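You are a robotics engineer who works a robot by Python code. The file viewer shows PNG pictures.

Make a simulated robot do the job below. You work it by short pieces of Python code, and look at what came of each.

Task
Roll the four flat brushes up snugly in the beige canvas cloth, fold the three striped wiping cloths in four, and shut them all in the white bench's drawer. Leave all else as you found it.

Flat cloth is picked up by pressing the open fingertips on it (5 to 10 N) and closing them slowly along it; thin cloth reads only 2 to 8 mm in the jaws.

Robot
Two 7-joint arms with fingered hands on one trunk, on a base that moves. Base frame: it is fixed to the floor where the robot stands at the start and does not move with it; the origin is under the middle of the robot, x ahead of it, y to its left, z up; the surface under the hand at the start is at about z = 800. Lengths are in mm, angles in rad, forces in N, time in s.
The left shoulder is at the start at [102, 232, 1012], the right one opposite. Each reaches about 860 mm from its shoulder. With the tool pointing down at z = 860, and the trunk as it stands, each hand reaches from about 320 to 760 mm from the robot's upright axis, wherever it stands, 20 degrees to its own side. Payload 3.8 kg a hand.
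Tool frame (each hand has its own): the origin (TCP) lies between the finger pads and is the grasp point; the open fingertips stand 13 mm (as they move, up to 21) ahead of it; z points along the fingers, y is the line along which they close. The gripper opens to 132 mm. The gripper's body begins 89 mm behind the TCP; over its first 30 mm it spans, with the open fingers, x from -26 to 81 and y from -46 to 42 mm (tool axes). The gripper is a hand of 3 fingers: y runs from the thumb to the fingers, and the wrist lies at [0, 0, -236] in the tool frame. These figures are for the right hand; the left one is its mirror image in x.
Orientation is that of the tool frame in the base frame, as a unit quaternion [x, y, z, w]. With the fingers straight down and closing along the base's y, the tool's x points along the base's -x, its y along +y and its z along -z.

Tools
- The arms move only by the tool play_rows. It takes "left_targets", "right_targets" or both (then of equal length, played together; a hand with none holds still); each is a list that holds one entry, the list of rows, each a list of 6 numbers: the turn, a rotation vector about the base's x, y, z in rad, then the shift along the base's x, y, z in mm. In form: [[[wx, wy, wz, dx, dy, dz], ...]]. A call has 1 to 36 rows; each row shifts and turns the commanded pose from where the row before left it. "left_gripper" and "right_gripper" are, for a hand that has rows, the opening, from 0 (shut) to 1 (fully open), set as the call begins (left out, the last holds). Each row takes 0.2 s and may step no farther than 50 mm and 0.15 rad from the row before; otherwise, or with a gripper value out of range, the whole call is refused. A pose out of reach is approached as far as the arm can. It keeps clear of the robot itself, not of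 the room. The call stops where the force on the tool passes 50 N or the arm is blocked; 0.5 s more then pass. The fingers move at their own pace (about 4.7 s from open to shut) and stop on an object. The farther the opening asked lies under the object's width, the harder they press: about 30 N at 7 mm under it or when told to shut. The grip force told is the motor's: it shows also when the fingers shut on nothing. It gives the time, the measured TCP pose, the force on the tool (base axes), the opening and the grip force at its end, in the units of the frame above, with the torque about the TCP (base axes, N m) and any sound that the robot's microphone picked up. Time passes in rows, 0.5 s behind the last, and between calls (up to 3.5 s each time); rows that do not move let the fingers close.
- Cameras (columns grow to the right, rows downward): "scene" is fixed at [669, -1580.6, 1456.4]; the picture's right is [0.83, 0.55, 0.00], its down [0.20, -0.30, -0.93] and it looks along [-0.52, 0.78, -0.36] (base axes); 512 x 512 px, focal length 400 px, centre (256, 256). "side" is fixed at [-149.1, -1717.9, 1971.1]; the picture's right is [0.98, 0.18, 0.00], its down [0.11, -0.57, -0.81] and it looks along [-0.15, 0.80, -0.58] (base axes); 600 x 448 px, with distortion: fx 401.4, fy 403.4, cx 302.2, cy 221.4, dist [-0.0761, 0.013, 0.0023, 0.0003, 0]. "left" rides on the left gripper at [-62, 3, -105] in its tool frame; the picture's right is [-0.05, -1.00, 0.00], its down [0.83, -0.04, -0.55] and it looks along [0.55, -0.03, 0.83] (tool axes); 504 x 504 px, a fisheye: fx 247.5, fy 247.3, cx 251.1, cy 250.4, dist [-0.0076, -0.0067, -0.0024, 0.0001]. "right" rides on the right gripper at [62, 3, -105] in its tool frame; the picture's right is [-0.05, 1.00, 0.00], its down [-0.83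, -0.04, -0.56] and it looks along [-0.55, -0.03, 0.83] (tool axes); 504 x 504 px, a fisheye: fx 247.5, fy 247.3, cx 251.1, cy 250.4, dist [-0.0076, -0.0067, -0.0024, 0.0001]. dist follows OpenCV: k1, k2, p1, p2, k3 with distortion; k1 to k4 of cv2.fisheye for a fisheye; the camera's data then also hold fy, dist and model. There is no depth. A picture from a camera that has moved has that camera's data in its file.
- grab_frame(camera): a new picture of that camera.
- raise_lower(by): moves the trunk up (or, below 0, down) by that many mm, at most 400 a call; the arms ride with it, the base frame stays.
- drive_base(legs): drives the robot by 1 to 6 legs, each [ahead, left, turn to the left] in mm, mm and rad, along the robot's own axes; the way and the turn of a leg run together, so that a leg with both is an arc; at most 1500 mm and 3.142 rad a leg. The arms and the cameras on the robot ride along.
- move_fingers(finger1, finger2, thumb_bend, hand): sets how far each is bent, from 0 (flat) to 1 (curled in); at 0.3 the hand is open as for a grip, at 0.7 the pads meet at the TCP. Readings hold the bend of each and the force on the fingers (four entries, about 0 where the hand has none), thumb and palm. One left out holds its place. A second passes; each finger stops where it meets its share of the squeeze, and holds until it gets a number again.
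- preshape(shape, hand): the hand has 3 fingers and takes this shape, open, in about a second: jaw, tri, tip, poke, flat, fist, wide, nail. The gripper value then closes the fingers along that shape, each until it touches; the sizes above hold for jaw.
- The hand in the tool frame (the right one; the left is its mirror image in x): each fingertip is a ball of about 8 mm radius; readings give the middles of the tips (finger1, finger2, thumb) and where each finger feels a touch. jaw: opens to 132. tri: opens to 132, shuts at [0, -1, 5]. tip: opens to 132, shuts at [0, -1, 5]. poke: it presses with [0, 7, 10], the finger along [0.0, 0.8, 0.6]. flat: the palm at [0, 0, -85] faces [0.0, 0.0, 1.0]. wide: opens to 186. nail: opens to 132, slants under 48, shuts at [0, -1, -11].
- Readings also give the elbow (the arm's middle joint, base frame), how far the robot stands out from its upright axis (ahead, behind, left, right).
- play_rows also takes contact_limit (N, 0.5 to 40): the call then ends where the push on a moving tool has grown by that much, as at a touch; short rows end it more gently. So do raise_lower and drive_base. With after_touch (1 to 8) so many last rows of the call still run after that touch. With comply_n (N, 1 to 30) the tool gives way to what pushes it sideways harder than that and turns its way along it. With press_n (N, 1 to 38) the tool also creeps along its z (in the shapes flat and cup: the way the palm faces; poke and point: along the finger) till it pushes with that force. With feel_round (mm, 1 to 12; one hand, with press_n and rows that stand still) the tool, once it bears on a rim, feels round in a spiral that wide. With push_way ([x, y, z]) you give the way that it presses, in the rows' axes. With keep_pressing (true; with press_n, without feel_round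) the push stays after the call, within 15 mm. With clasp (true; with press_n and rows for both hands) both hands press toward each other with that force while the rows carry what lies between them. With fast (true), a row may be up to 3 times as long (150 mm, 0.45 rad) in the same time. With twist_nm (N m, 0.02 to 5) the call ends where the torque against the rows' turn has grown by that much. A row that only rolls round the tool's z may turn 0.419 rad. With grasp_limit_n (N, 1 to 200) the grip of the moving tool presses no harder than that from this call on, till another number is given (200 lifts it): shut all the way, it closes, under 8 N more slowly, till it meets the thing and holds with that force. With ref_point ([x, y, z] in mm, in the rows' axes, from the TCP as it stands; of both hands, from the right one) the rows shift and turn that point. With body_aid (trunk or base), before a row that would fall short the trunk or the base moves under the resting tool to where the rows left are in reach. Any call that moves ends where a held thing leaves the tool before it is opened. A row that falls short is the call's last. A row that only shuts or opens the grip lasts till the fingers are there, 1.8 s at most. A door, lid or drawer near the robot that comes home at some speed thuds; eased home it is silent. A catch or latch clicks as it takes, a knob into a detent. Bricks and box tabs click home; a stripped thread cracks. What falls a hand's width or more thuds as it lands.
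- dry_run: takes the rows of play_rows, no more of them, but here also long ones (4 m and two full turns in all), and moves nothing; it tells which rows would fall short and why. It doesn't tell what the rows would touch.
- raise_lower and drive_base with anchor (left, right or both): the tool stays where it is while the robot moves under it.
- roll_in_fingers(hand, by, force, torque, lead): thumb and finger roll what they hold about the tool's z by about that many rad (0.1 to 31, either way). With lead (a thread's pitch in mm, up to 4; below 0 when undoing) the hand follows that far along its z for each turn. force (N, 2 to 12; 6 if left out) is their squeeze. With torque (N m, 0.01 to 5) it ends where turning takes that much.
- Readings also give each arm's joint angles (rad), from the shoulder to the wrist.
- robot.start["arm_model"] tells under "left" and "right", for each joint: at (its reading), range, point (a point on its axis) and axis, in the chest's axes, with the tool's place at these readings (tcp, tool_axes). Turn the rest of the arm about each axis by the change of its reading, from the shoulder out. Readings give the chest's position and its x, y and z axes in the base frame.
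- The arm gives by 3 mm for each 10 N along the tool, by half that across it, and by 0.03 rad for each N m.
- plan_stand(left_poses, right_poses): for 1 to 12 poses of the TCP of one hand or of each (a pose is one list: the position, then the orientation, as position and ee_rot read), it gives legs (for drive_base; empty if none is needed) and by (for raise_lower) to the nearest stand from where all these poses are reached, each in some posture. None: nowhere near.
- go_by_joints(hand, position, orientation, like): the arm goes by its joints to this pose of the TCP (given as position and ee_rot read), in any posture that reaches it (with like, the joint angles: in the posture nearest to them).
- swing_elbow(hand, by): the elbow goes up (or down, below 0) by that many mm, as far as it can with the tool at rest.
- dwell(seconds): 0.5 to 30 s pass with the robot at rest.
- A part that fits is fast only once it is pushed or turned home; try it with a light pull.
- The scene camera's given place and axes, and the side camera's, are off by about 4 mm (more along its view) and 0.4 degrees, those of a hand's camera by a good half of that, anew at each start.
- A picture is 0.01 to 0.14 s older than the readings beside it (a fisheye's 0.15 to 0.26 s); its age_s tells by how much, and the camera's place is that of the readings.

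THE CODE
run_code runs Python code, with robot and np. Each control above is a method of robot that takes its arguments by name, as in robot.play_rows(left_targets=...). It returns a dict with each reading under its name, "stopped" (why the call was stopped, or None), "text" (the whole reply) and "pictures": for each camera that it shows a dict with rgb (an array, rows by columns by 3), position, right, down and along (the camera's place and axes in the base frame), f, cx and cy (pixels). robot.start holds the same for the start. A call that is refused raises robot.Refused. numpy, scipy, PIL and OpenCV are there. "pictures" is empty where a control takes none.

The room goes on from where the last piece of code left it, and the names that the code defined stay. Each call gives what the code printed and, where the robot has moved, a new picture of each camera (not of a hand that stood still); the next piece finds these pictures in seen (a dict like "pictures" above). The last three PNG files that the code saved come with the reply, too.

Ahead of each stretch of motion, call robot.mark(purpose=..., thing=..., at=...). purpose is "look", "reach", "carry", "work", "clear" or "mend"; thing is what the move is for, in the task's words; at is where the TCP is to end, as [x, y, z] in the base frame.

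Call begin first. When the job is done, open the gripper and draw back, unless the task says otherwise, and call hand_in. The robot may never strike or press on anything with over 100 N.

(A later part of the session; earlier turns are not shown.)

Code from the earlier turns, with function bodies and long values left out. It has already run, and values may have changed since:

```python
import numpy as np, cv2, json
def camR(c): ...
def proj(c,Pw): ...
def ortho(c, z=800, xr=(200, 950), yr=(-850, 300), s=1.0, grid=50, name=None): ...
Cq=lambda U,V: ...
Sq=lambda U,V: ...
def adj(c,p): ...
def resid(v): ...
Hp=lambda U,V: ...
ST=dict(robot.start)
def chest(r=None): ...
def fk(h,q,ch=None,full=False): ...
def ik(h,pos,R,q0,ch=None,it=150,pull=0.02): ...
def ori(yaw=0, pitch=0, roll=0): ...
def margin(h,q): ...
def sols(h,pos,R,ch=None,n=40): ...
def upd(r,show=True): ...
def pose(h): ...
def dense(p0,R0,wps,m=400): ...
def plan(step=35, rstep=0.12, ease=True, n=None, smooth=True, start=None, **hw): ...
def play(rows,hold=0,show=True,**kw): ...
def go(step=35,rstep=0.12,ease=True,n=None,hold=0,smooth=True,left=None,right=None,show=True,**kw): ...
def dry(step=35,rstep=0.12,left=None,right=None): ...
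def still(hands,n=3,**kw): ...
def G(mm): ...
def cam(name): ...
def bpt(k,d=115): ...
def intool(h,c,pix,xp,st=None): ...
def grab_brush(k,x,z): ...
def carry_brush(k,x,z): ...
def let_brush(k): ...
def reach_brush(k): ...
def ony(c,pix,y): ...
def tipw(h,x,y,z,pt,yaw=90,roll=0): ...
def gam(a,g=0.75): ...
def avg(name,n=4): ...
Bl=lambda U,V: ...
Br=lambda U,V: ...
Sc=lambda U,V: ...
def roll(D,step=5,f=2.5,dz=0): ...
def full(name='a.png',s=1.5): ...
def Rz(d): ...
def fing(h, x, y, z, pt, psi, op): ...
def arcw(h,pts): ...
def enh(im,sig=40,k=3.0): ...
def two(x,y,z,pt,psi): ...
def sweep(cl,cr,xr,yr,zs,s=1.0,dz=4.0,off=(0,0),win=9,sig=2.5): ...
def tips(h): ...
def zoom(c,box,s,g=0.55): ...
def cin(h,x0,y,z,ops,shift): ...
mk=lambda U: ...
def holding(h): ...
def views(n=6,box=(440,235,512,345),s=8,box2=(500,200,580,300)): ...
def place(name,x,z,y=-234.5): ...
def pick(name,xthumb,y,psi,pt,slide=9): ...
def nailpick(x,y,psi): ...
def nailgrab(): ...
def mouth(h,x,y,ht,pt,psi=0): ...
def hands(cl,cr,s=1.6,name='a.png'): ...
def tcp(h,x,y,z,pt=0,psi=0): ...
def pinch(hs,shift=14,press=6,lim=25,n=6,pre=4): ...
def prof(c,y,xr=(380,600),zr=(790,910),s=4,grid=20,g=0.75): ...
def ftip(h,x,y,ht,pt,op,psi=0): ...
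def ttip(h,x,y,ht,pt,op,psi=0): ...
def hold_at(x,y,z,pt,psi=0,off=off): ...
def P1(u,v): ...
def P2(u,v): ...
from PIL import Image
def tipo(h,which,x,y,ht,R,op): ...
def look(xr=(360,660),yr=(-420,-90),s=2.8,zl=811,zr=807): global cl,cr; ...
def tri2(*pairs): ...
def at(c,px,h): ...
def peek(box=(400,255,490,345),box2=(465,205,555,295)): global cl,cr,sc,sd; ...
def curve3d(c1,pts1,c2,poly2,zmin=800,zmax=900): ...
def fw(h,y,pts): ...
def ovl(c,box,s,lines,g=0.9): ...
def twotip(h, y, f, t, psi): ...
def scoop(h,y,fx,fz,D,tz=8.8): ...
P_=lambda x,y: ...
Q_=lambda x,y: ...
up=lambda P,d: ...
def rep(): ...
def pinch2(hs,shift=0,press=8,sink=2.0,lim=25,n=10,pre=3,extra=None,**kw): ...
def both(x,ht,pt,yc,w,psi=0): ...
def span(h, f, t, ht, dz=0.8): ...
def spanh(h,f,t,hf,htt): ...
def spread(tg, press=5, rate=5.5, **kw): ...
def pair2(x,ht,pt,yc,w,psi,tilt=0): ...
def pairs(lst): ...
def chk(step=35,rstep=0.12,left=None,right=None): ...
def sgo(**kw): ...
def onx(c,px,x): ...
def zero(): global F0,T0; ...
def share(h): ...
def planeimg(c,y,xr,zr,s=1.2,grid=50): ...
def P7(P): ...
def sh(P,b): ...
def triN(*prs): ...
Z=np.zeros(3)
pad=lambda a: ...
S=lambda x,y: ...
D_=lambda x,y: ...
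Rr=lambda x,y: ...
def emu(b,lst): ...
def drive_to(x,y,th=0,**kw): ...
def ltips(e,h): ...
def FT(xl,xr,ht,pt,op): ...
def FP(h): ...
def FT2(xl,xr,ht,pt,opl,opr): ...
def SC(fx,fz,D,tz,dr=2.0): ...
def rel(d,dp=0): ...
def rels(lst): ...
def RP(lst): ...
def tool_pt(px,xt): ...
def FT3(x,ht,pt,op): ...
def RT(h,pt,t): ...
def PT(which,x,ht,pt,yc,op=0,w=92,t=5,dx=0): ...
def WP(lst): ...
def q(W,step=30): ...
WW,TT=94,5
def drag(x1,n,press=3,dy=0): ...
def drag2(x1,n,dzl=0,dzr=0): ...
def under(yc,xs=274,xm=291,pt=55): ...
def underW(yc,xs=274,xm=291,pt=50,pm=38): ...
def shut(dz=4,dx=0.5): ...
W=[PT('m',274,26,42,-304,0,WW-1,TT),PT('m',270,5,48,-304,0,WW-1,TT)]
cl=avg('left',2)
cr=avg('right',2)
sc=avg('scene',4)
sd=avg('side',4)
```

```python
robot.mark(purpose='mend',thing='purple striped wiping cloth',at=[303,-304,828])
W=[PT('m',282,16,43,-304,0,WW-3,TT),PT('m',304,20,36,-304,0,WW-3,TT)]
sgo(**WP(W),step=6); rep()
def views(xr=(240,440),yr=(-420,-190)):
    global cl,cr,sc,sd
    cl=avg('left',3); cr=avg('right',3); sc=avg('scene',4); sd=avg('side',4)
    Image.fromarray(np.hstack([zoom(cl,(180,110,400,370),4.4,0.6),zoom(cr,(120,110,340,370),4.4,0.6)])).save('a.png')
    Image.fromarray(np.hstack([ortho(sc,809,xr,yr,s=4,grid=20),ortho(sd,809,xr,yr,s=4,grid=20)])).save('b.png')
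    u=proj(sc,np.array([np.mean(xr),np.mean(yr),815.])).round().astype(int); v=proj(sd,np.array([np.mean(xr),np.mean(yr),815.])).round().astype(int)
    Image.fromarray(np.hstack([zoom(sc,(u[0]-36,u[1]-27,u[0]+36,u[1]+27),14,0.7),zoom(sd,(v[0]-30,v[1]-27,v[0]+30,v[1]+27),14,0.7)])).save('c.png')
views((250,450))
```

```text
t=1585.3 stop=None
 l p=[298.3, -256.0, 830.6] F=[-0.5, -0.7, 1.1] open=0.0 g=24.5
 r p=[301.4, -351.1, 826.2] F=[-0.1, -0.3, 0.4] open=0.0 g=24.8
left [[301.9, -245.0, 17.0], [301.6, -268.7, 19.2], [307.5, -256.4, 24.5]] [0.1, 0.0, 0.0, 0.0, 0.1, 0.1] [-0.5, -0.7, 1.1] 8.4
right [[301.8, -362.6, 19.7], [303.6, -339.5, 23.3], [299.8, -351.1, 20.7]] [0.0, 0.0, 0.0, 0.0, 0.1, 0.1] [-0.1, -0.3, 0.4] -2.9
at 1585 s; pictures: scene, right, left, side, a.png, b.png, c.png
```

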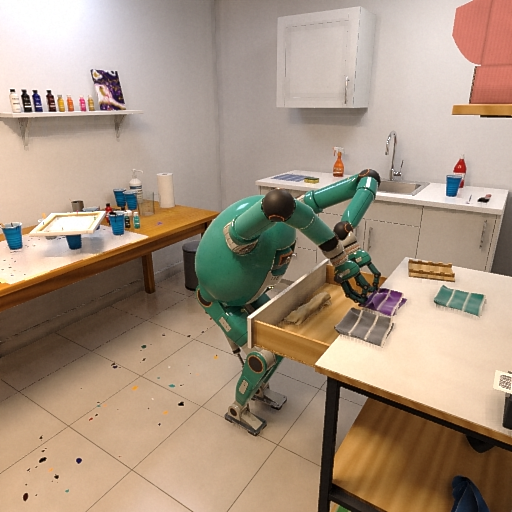

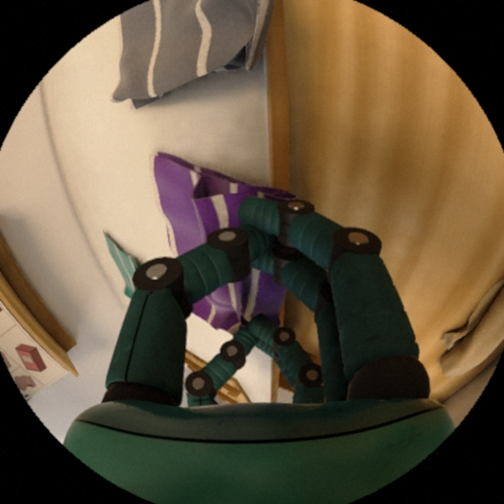

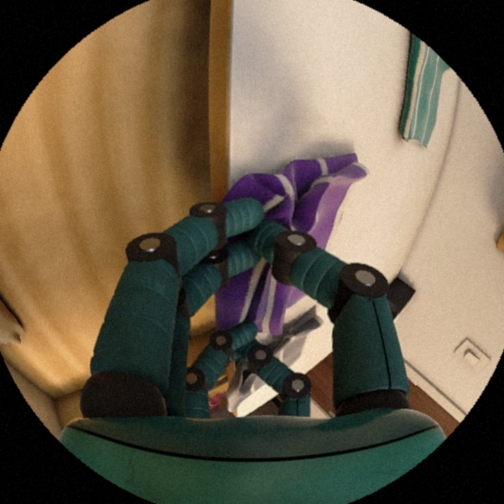

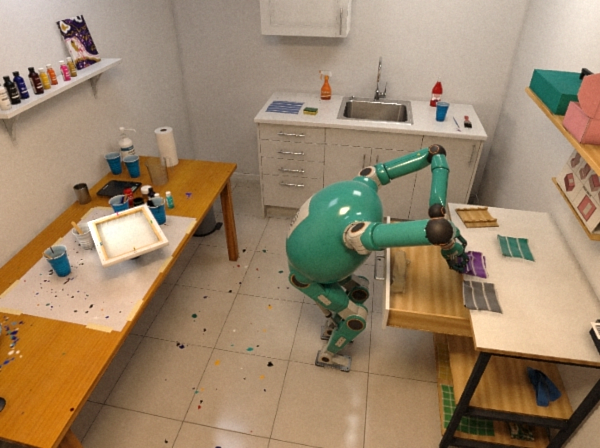

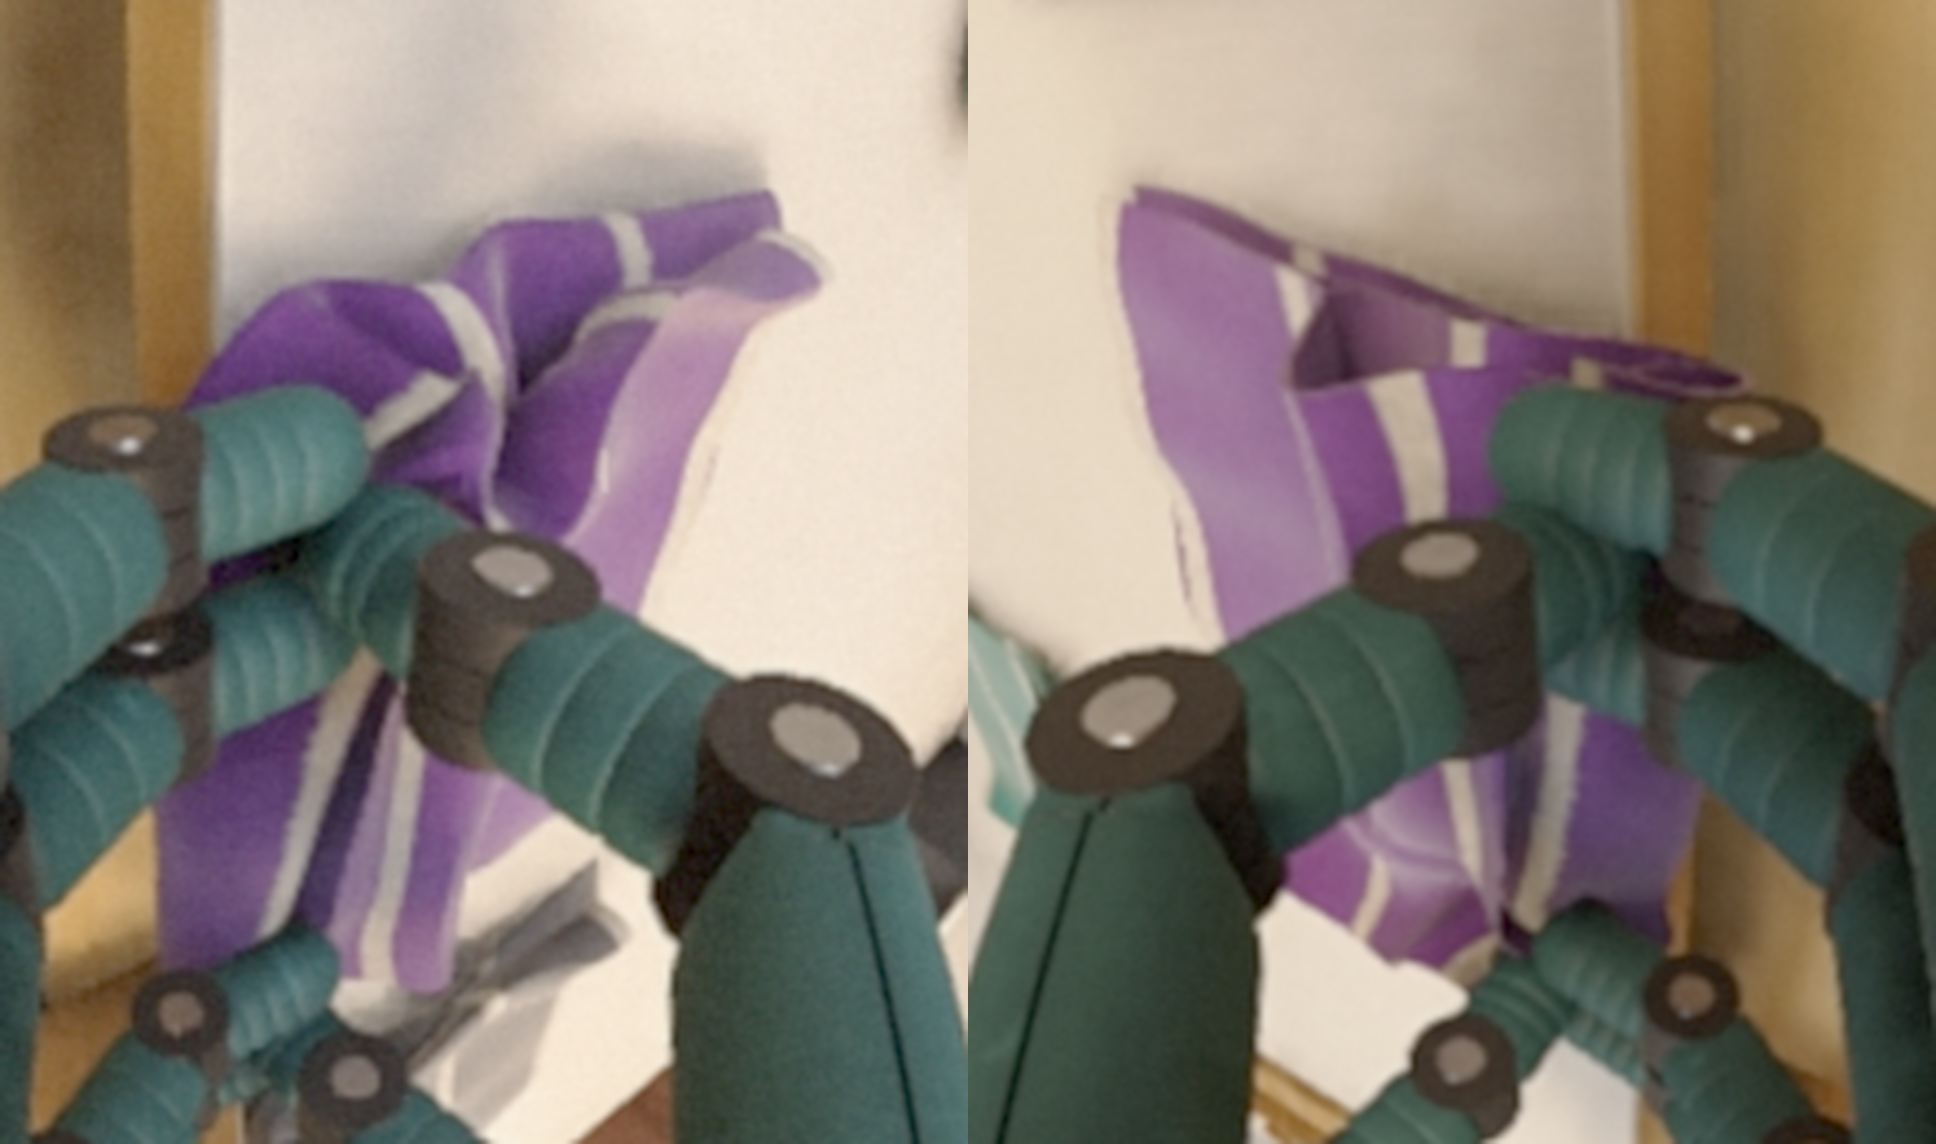

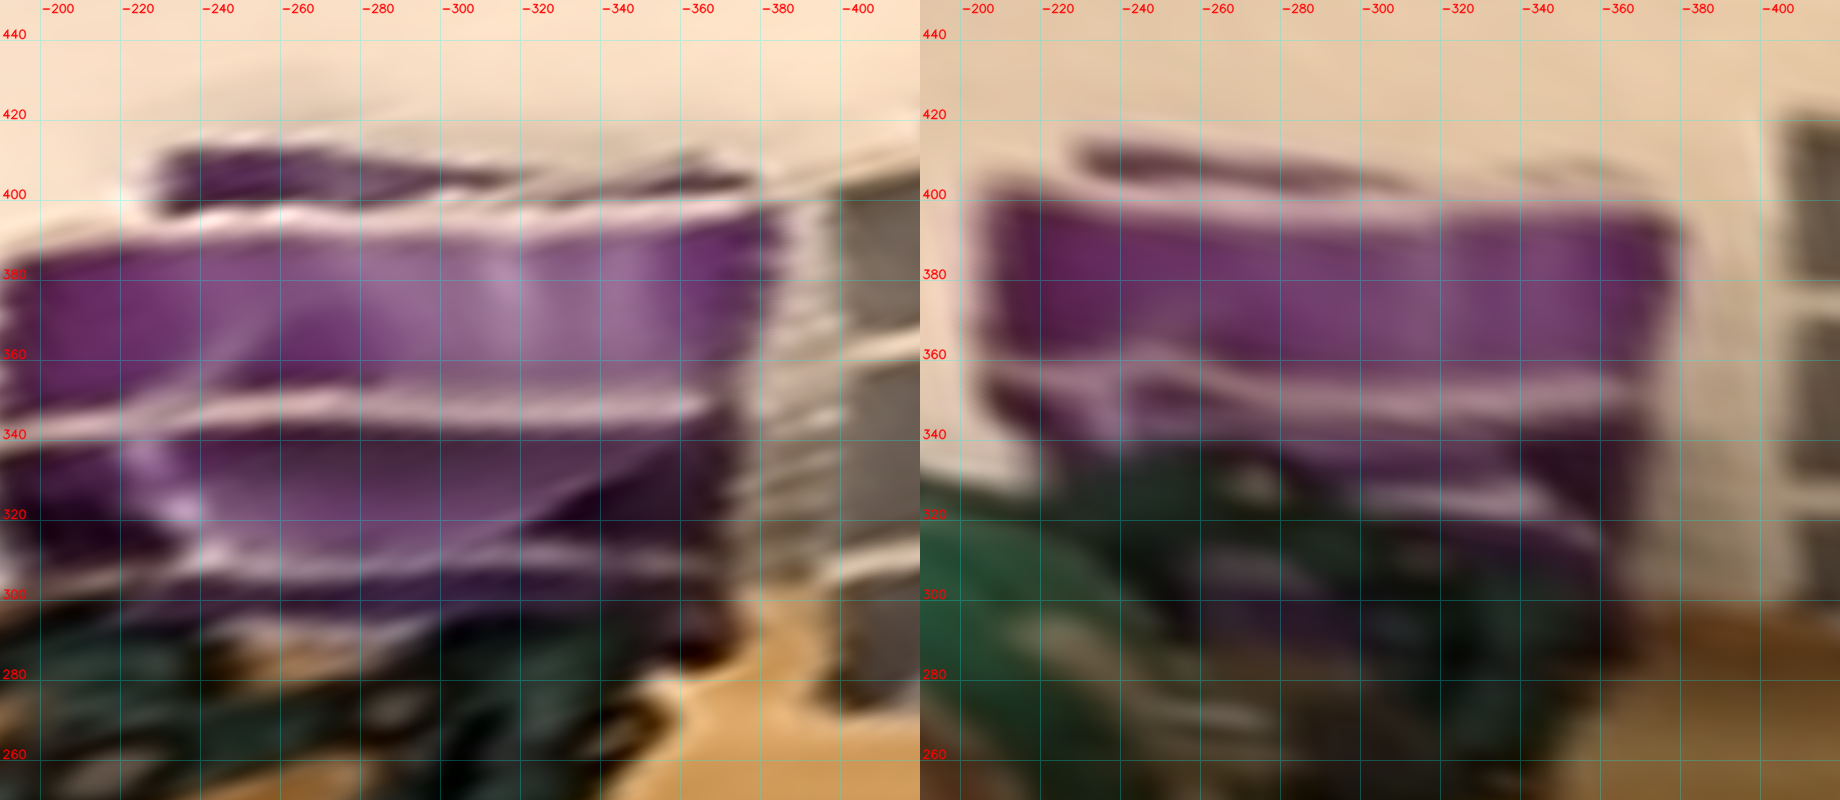

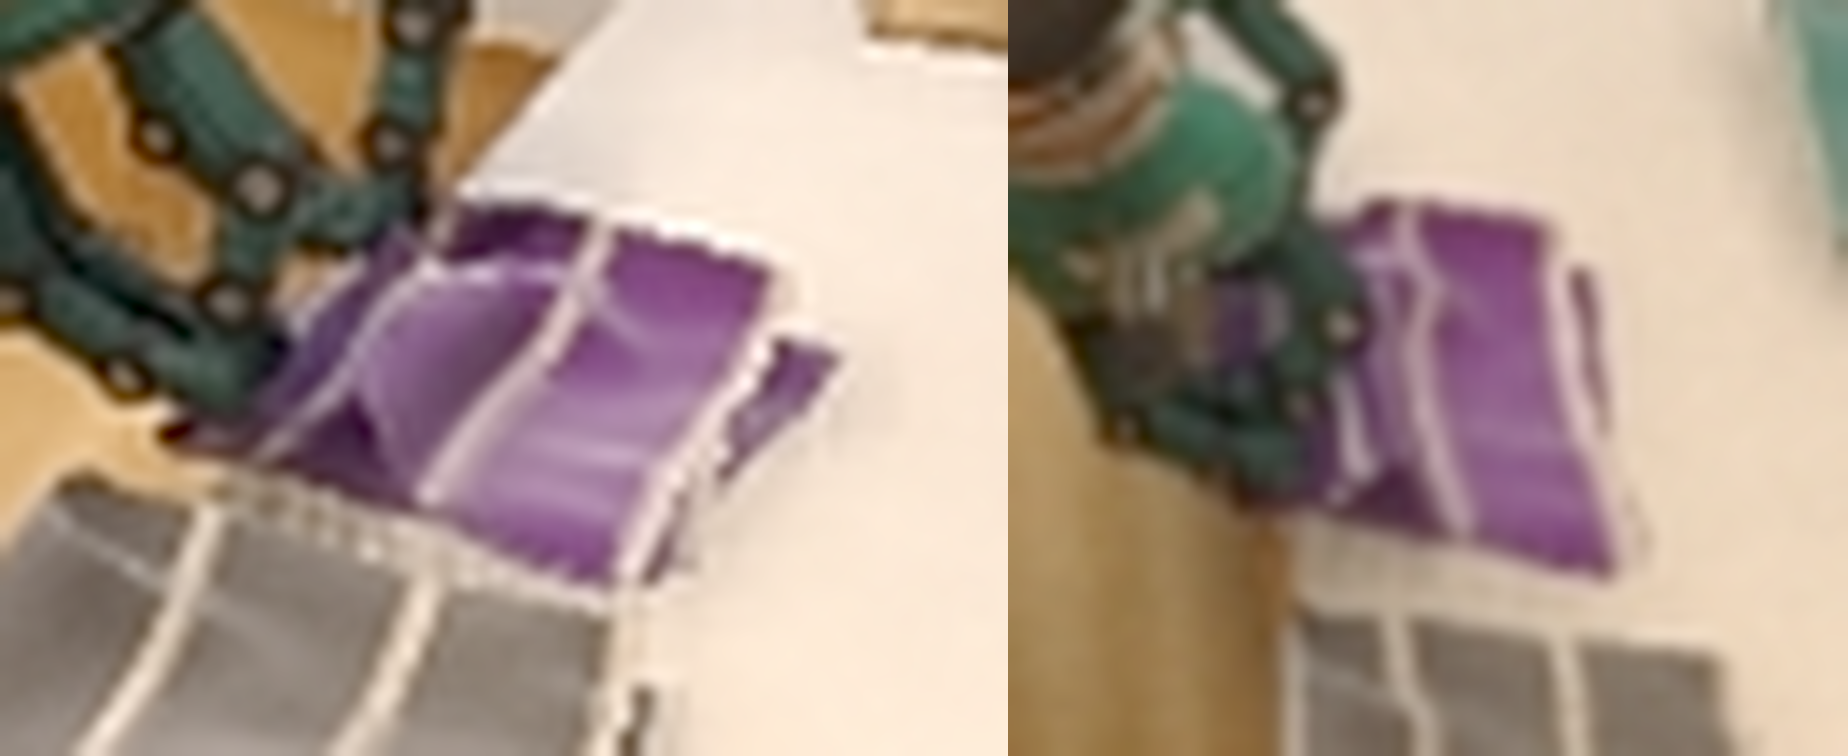

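```python
sgo(**WP([PT('m',323,19,33,-304,0,WW-2,TT)]),step=5); rep()
robot.mark(purpose='clear',thing='purple striped wiping cloth',at=[315,-304,865])
go(**WP([PT('m',319,38,33,-304,0,WW,TT)]),n=6,ease=False,left_gripper=G(44),right_gripper=G(44))
go(**WP([PT('m',316,62,31,-304,0,WW,TT)]),step=10); rep()
views((250,450))
```

```text
t=1586.9 stop=None
 l p=[316.7, -257.6, 829.8] F=[-0.8, -0.1, 1.8] open=0.0 g=25.3
 r p=[319.8, -350.8, 825.6] F=[-0.2, -0.6, -0.1] open=0.0 g=24.8
left [[320.1, -246.7, 16.0], [320.6, -269.6, 18.3], [325.9, -258.1, 23.4]] [0.1, 0.0, 0.0, 0.1, 0.1, 0.0] [-0.8, -0.1, 1.8] 8.1
right [[320.0, -362.3, 19.1], [321.9, -339.1, 22.6], [318.0, -350.8, 20.2]] [0.0, 0.1, 0.0, 0.0, 0.0, 0.0] [-0.2, -0.6, -0.1] -2.9
t=1588.5 stop=None
 l p=[313.5, -256.1, 848.5] F=[-0.3, 0.0, 0.3] open=43.5 g=0.0
 r p=[316.4, -351.3, 844.6] F=[0.1, -0.6, -0.4] open=44.2 g=0.1
t=1589.6 stop=None
 l p=[310.8, -257.0, 872.8] F=[0.1, 0.3, 0.5] open=43.5 g=0.0
 r p=[313.3, -351.5, 869.2] F=[0.1, -0.6, -0.4] open=44.2 g=0.1
left [[290.8, -245.3, 45.7], [291.0, -270.2, 46.8], [343.4, -257.5, 79.1]] [0.1, 0.0, 0.0, 0.1, 0.0, 0.0] [0.1, 0.3, 0.5] 61.9
right [[290.8, -363.5, 45.2], [289.6, -338.7, 47.4], [342.1, -351.3, 79.7]] [0.0, 0.0, 0.0, 0.1, 0.0, 0.0] [0.1, -0.6, -0.4] 61.6
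at 1590 s; pictures: scene, right, left, side, a.png, b.png, c.png
```

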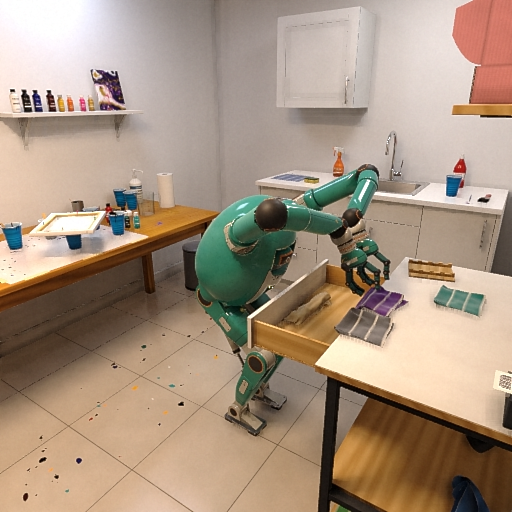

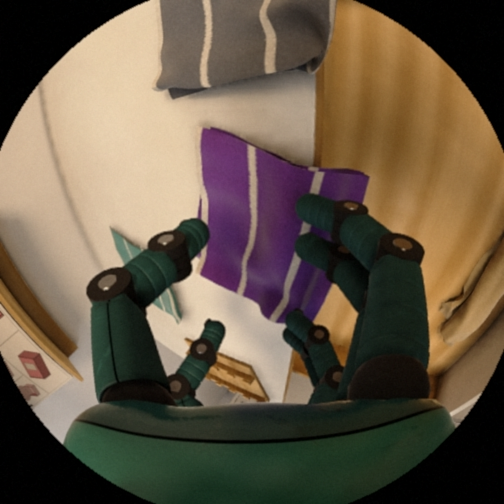

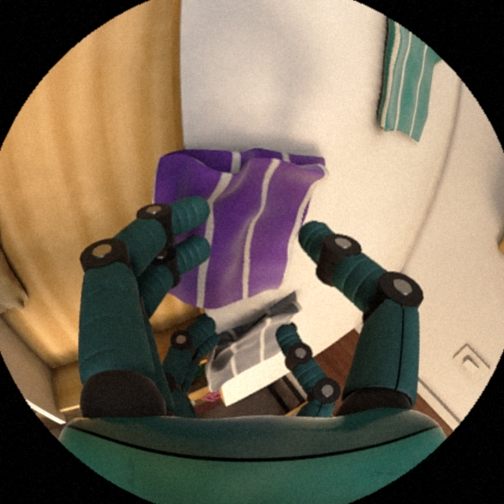

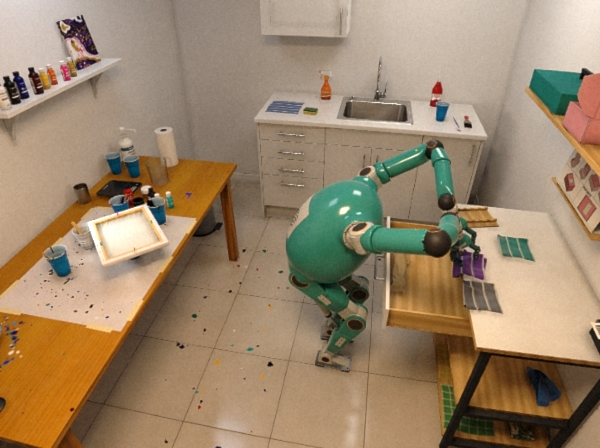

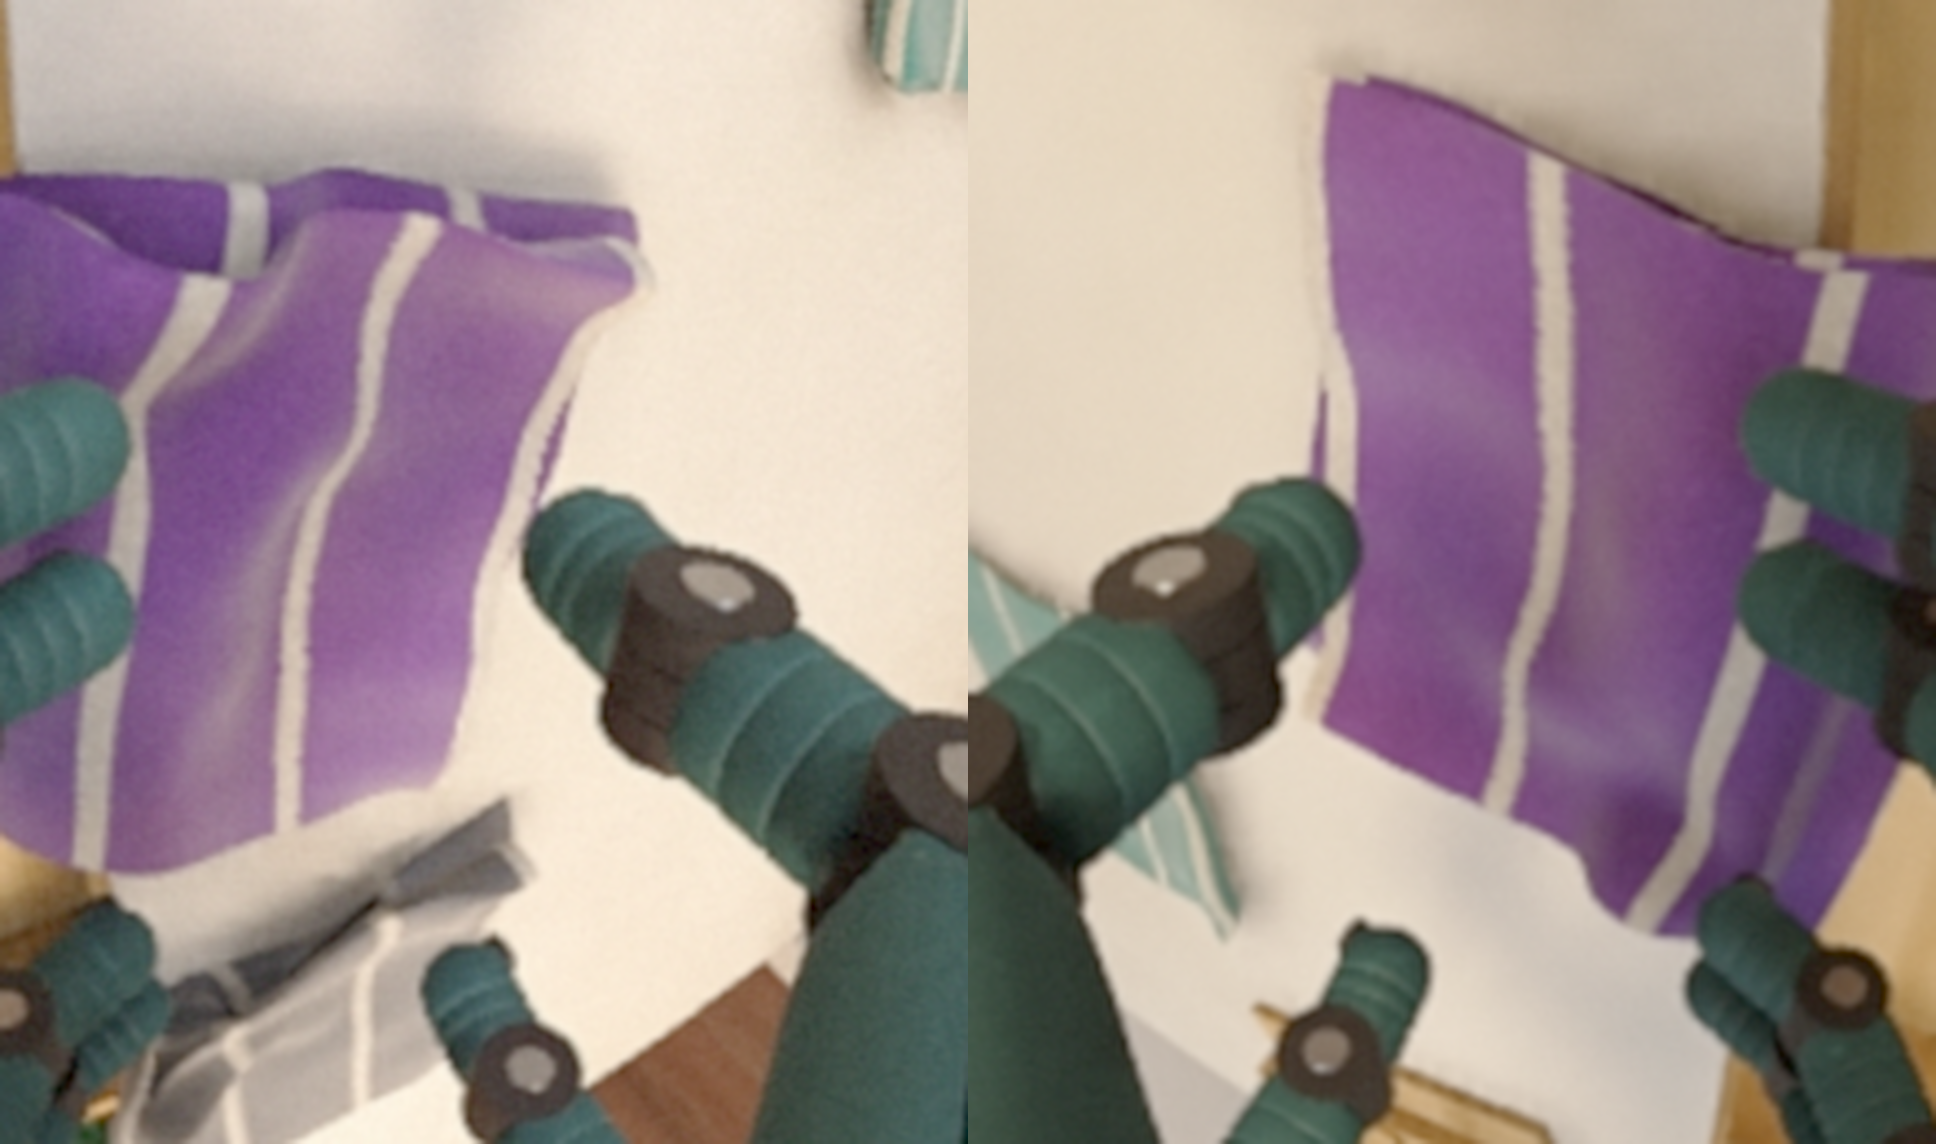

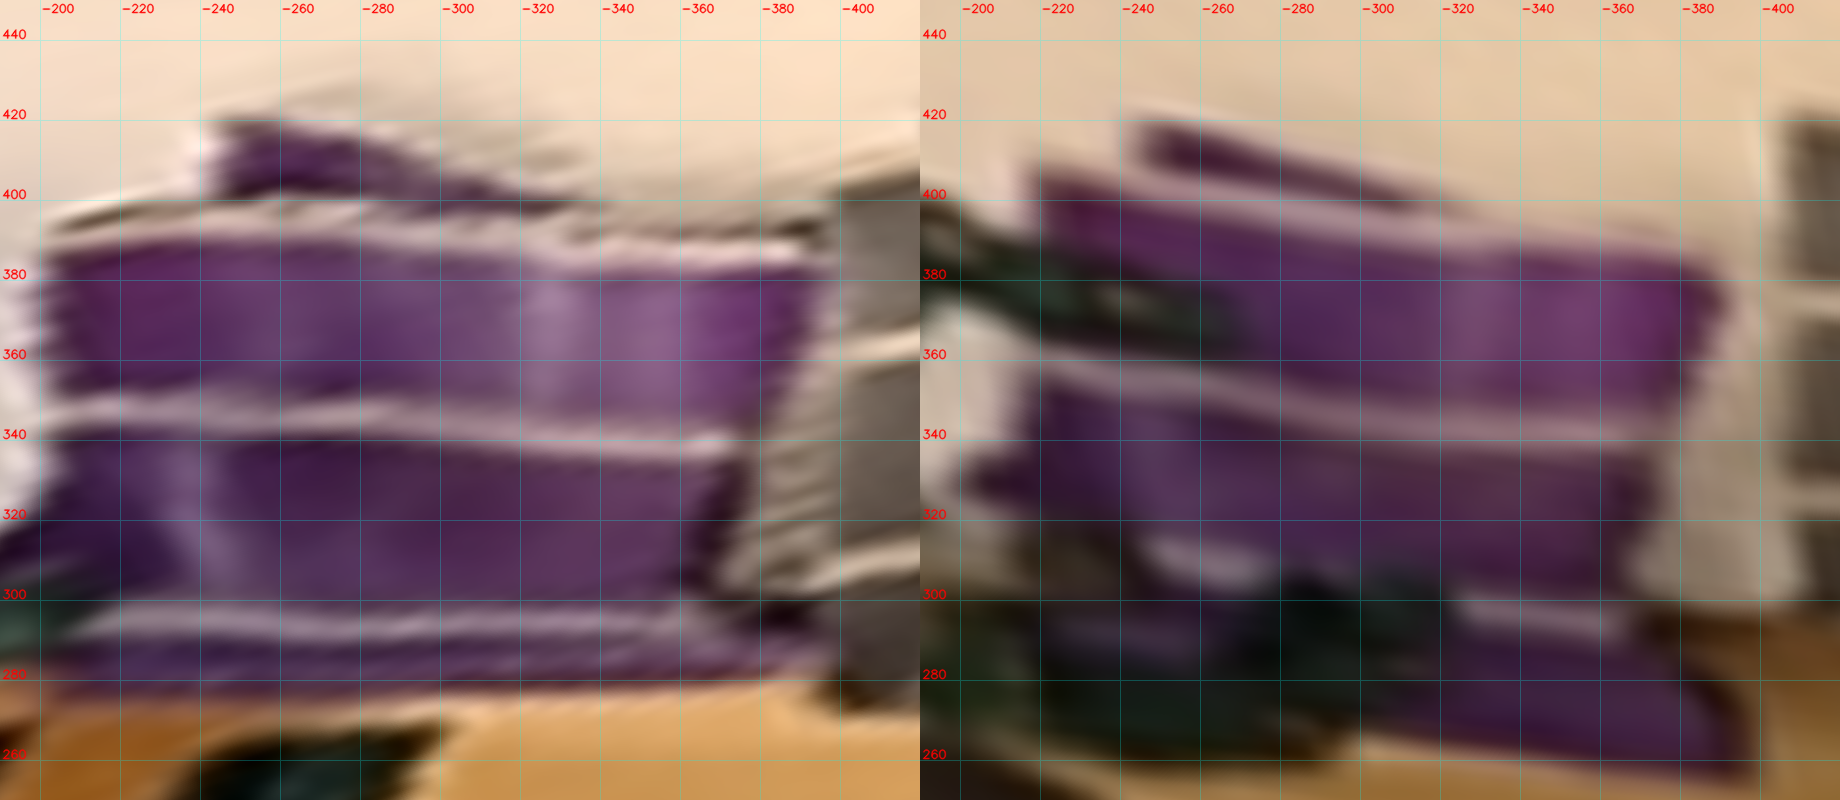

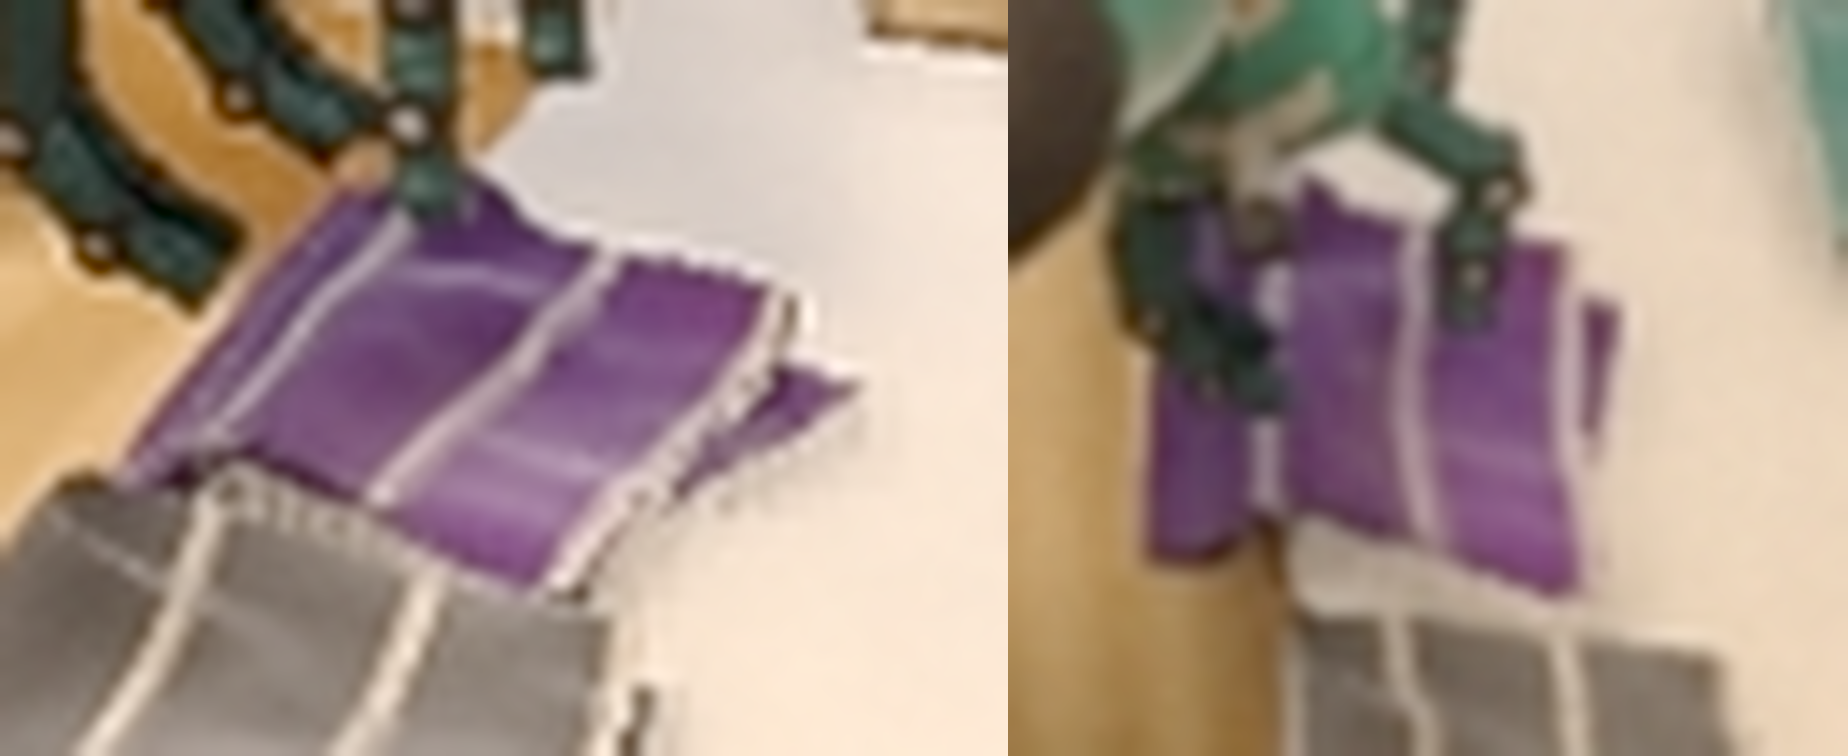

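```python
u=proj(sc,np.array([350,-305,815.])).round().astype(int); v=proj(sd,np.array([350,-305,815.])).round().astype(int)
S2=lambda x,y:(u[0]-36+x/14-0.46,u[1]-27+y/14-0.46); D2=lambda x,y:(v[0]-30+(x-1008)/14-0.46,v[1]-27+y/14-0.46)
print('right spine corner',triN((sc,S2(116,476),Z),(sd,D2(1150,560),Z),(cr,(368,175),Z)),triN((sd,D2(1150,560),Z),(cr,(368,175),Z)))
print('left spine corner',triN((sd,D2(1165,215),Z),(cl,(159,160),np.array([3,0,-4.]))),triN((sc,S2(335,195),Z),(cl,(159,160),np.array([3,0,-4.]))))
Image.fromarray(np.hstack([zoom(cl,(120,120,340,340),4.4,0.6),zoom(cr,(180,110,400,330),4.4,0.6)])).save('a.png')
Image.fromarray(np.hstack([planeimg(sc,-370,(220,420),(750,860),4.5,20),planeimg(sd,-370,(220,420),(750,860),4.5,20)])).save('c.png')
```

```text
right spine corner (array([ 268.9, -364.2,  786.9]), [6.0, 6.3, 2.0]) (array([ 268.8, -361.3,  777.6]), [2.6, 2.6])
left spine corner (array([ 281.8, -227.9,  809.1]), [2.9, 2.9]) (array([ 281.5, -226.6,  817.1]), [1.9, 1.9])
at 1590 s; pictures: a.png, c.png
```

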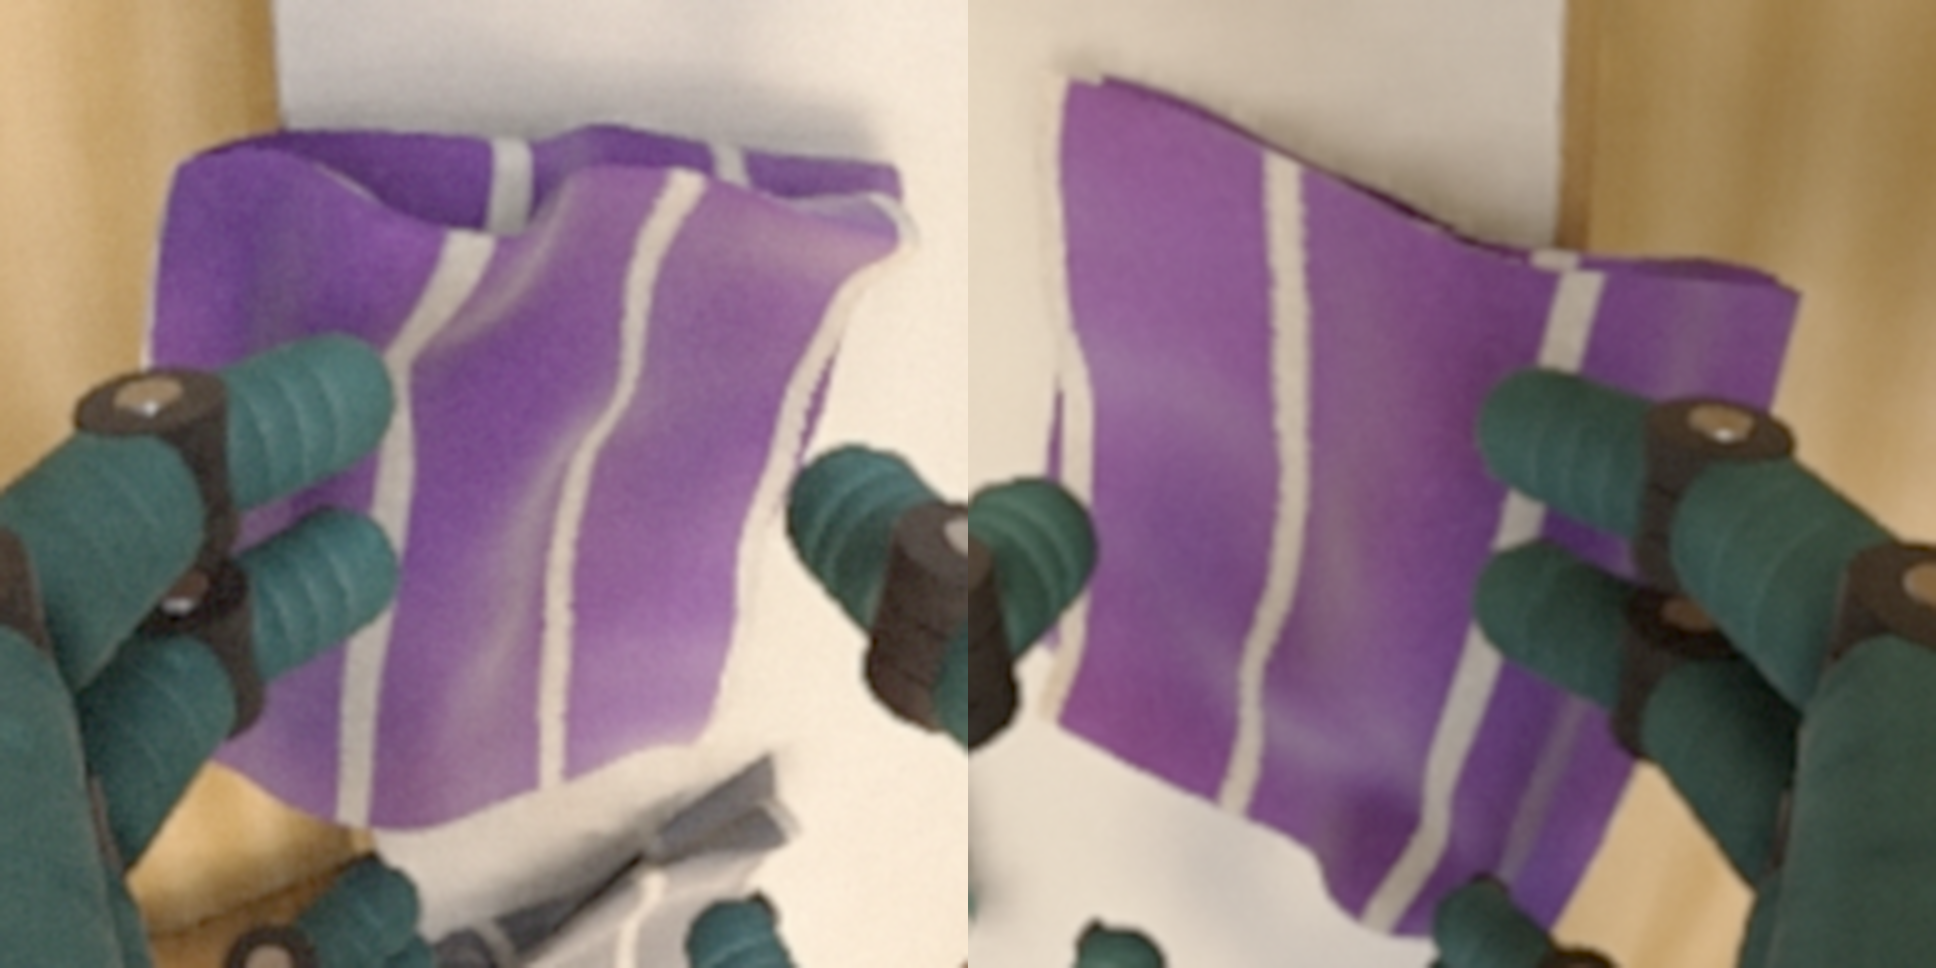

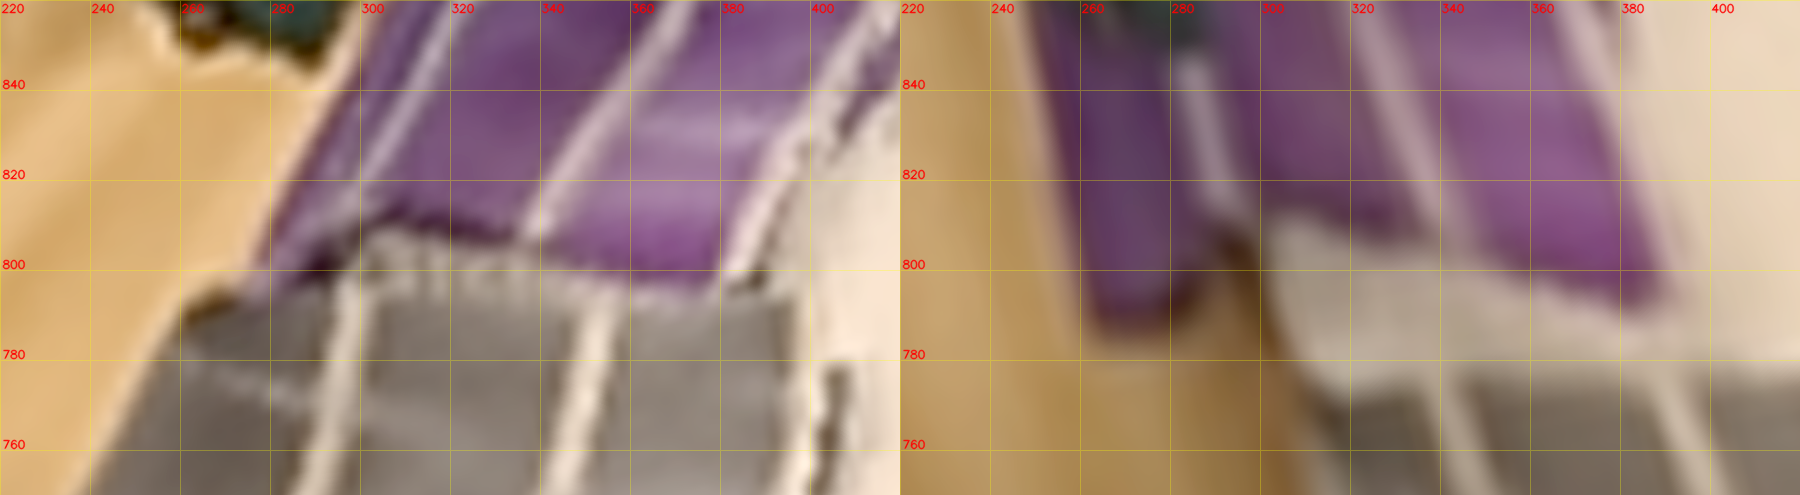

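```python
rep()
```

```text
left [[290.8, -245.3, 45.7], [291.0, -270.2, 46.8], [343.4, -257.5, 79.1]] [0.1, 0.0, 0.0, 0.1, 0.0, 0.0] [0.1, 0.3, 0.5] 61.9
right [[290.8, -363.5, 45.2], [289.6, -338.7, 47.4], [342.1, -351.3, 79.7]] [0.0, 0.0, 0.0, 0.1, 0.0, 0.0] [0.1, -0.6, -0.4] 61.6
at 1590 s; pictures: none, as the robot has not moved
```

```python
views((240,440),(-420,-190))
```

```text
at 1590 s; pictures: a.png, b.png, c.png
```

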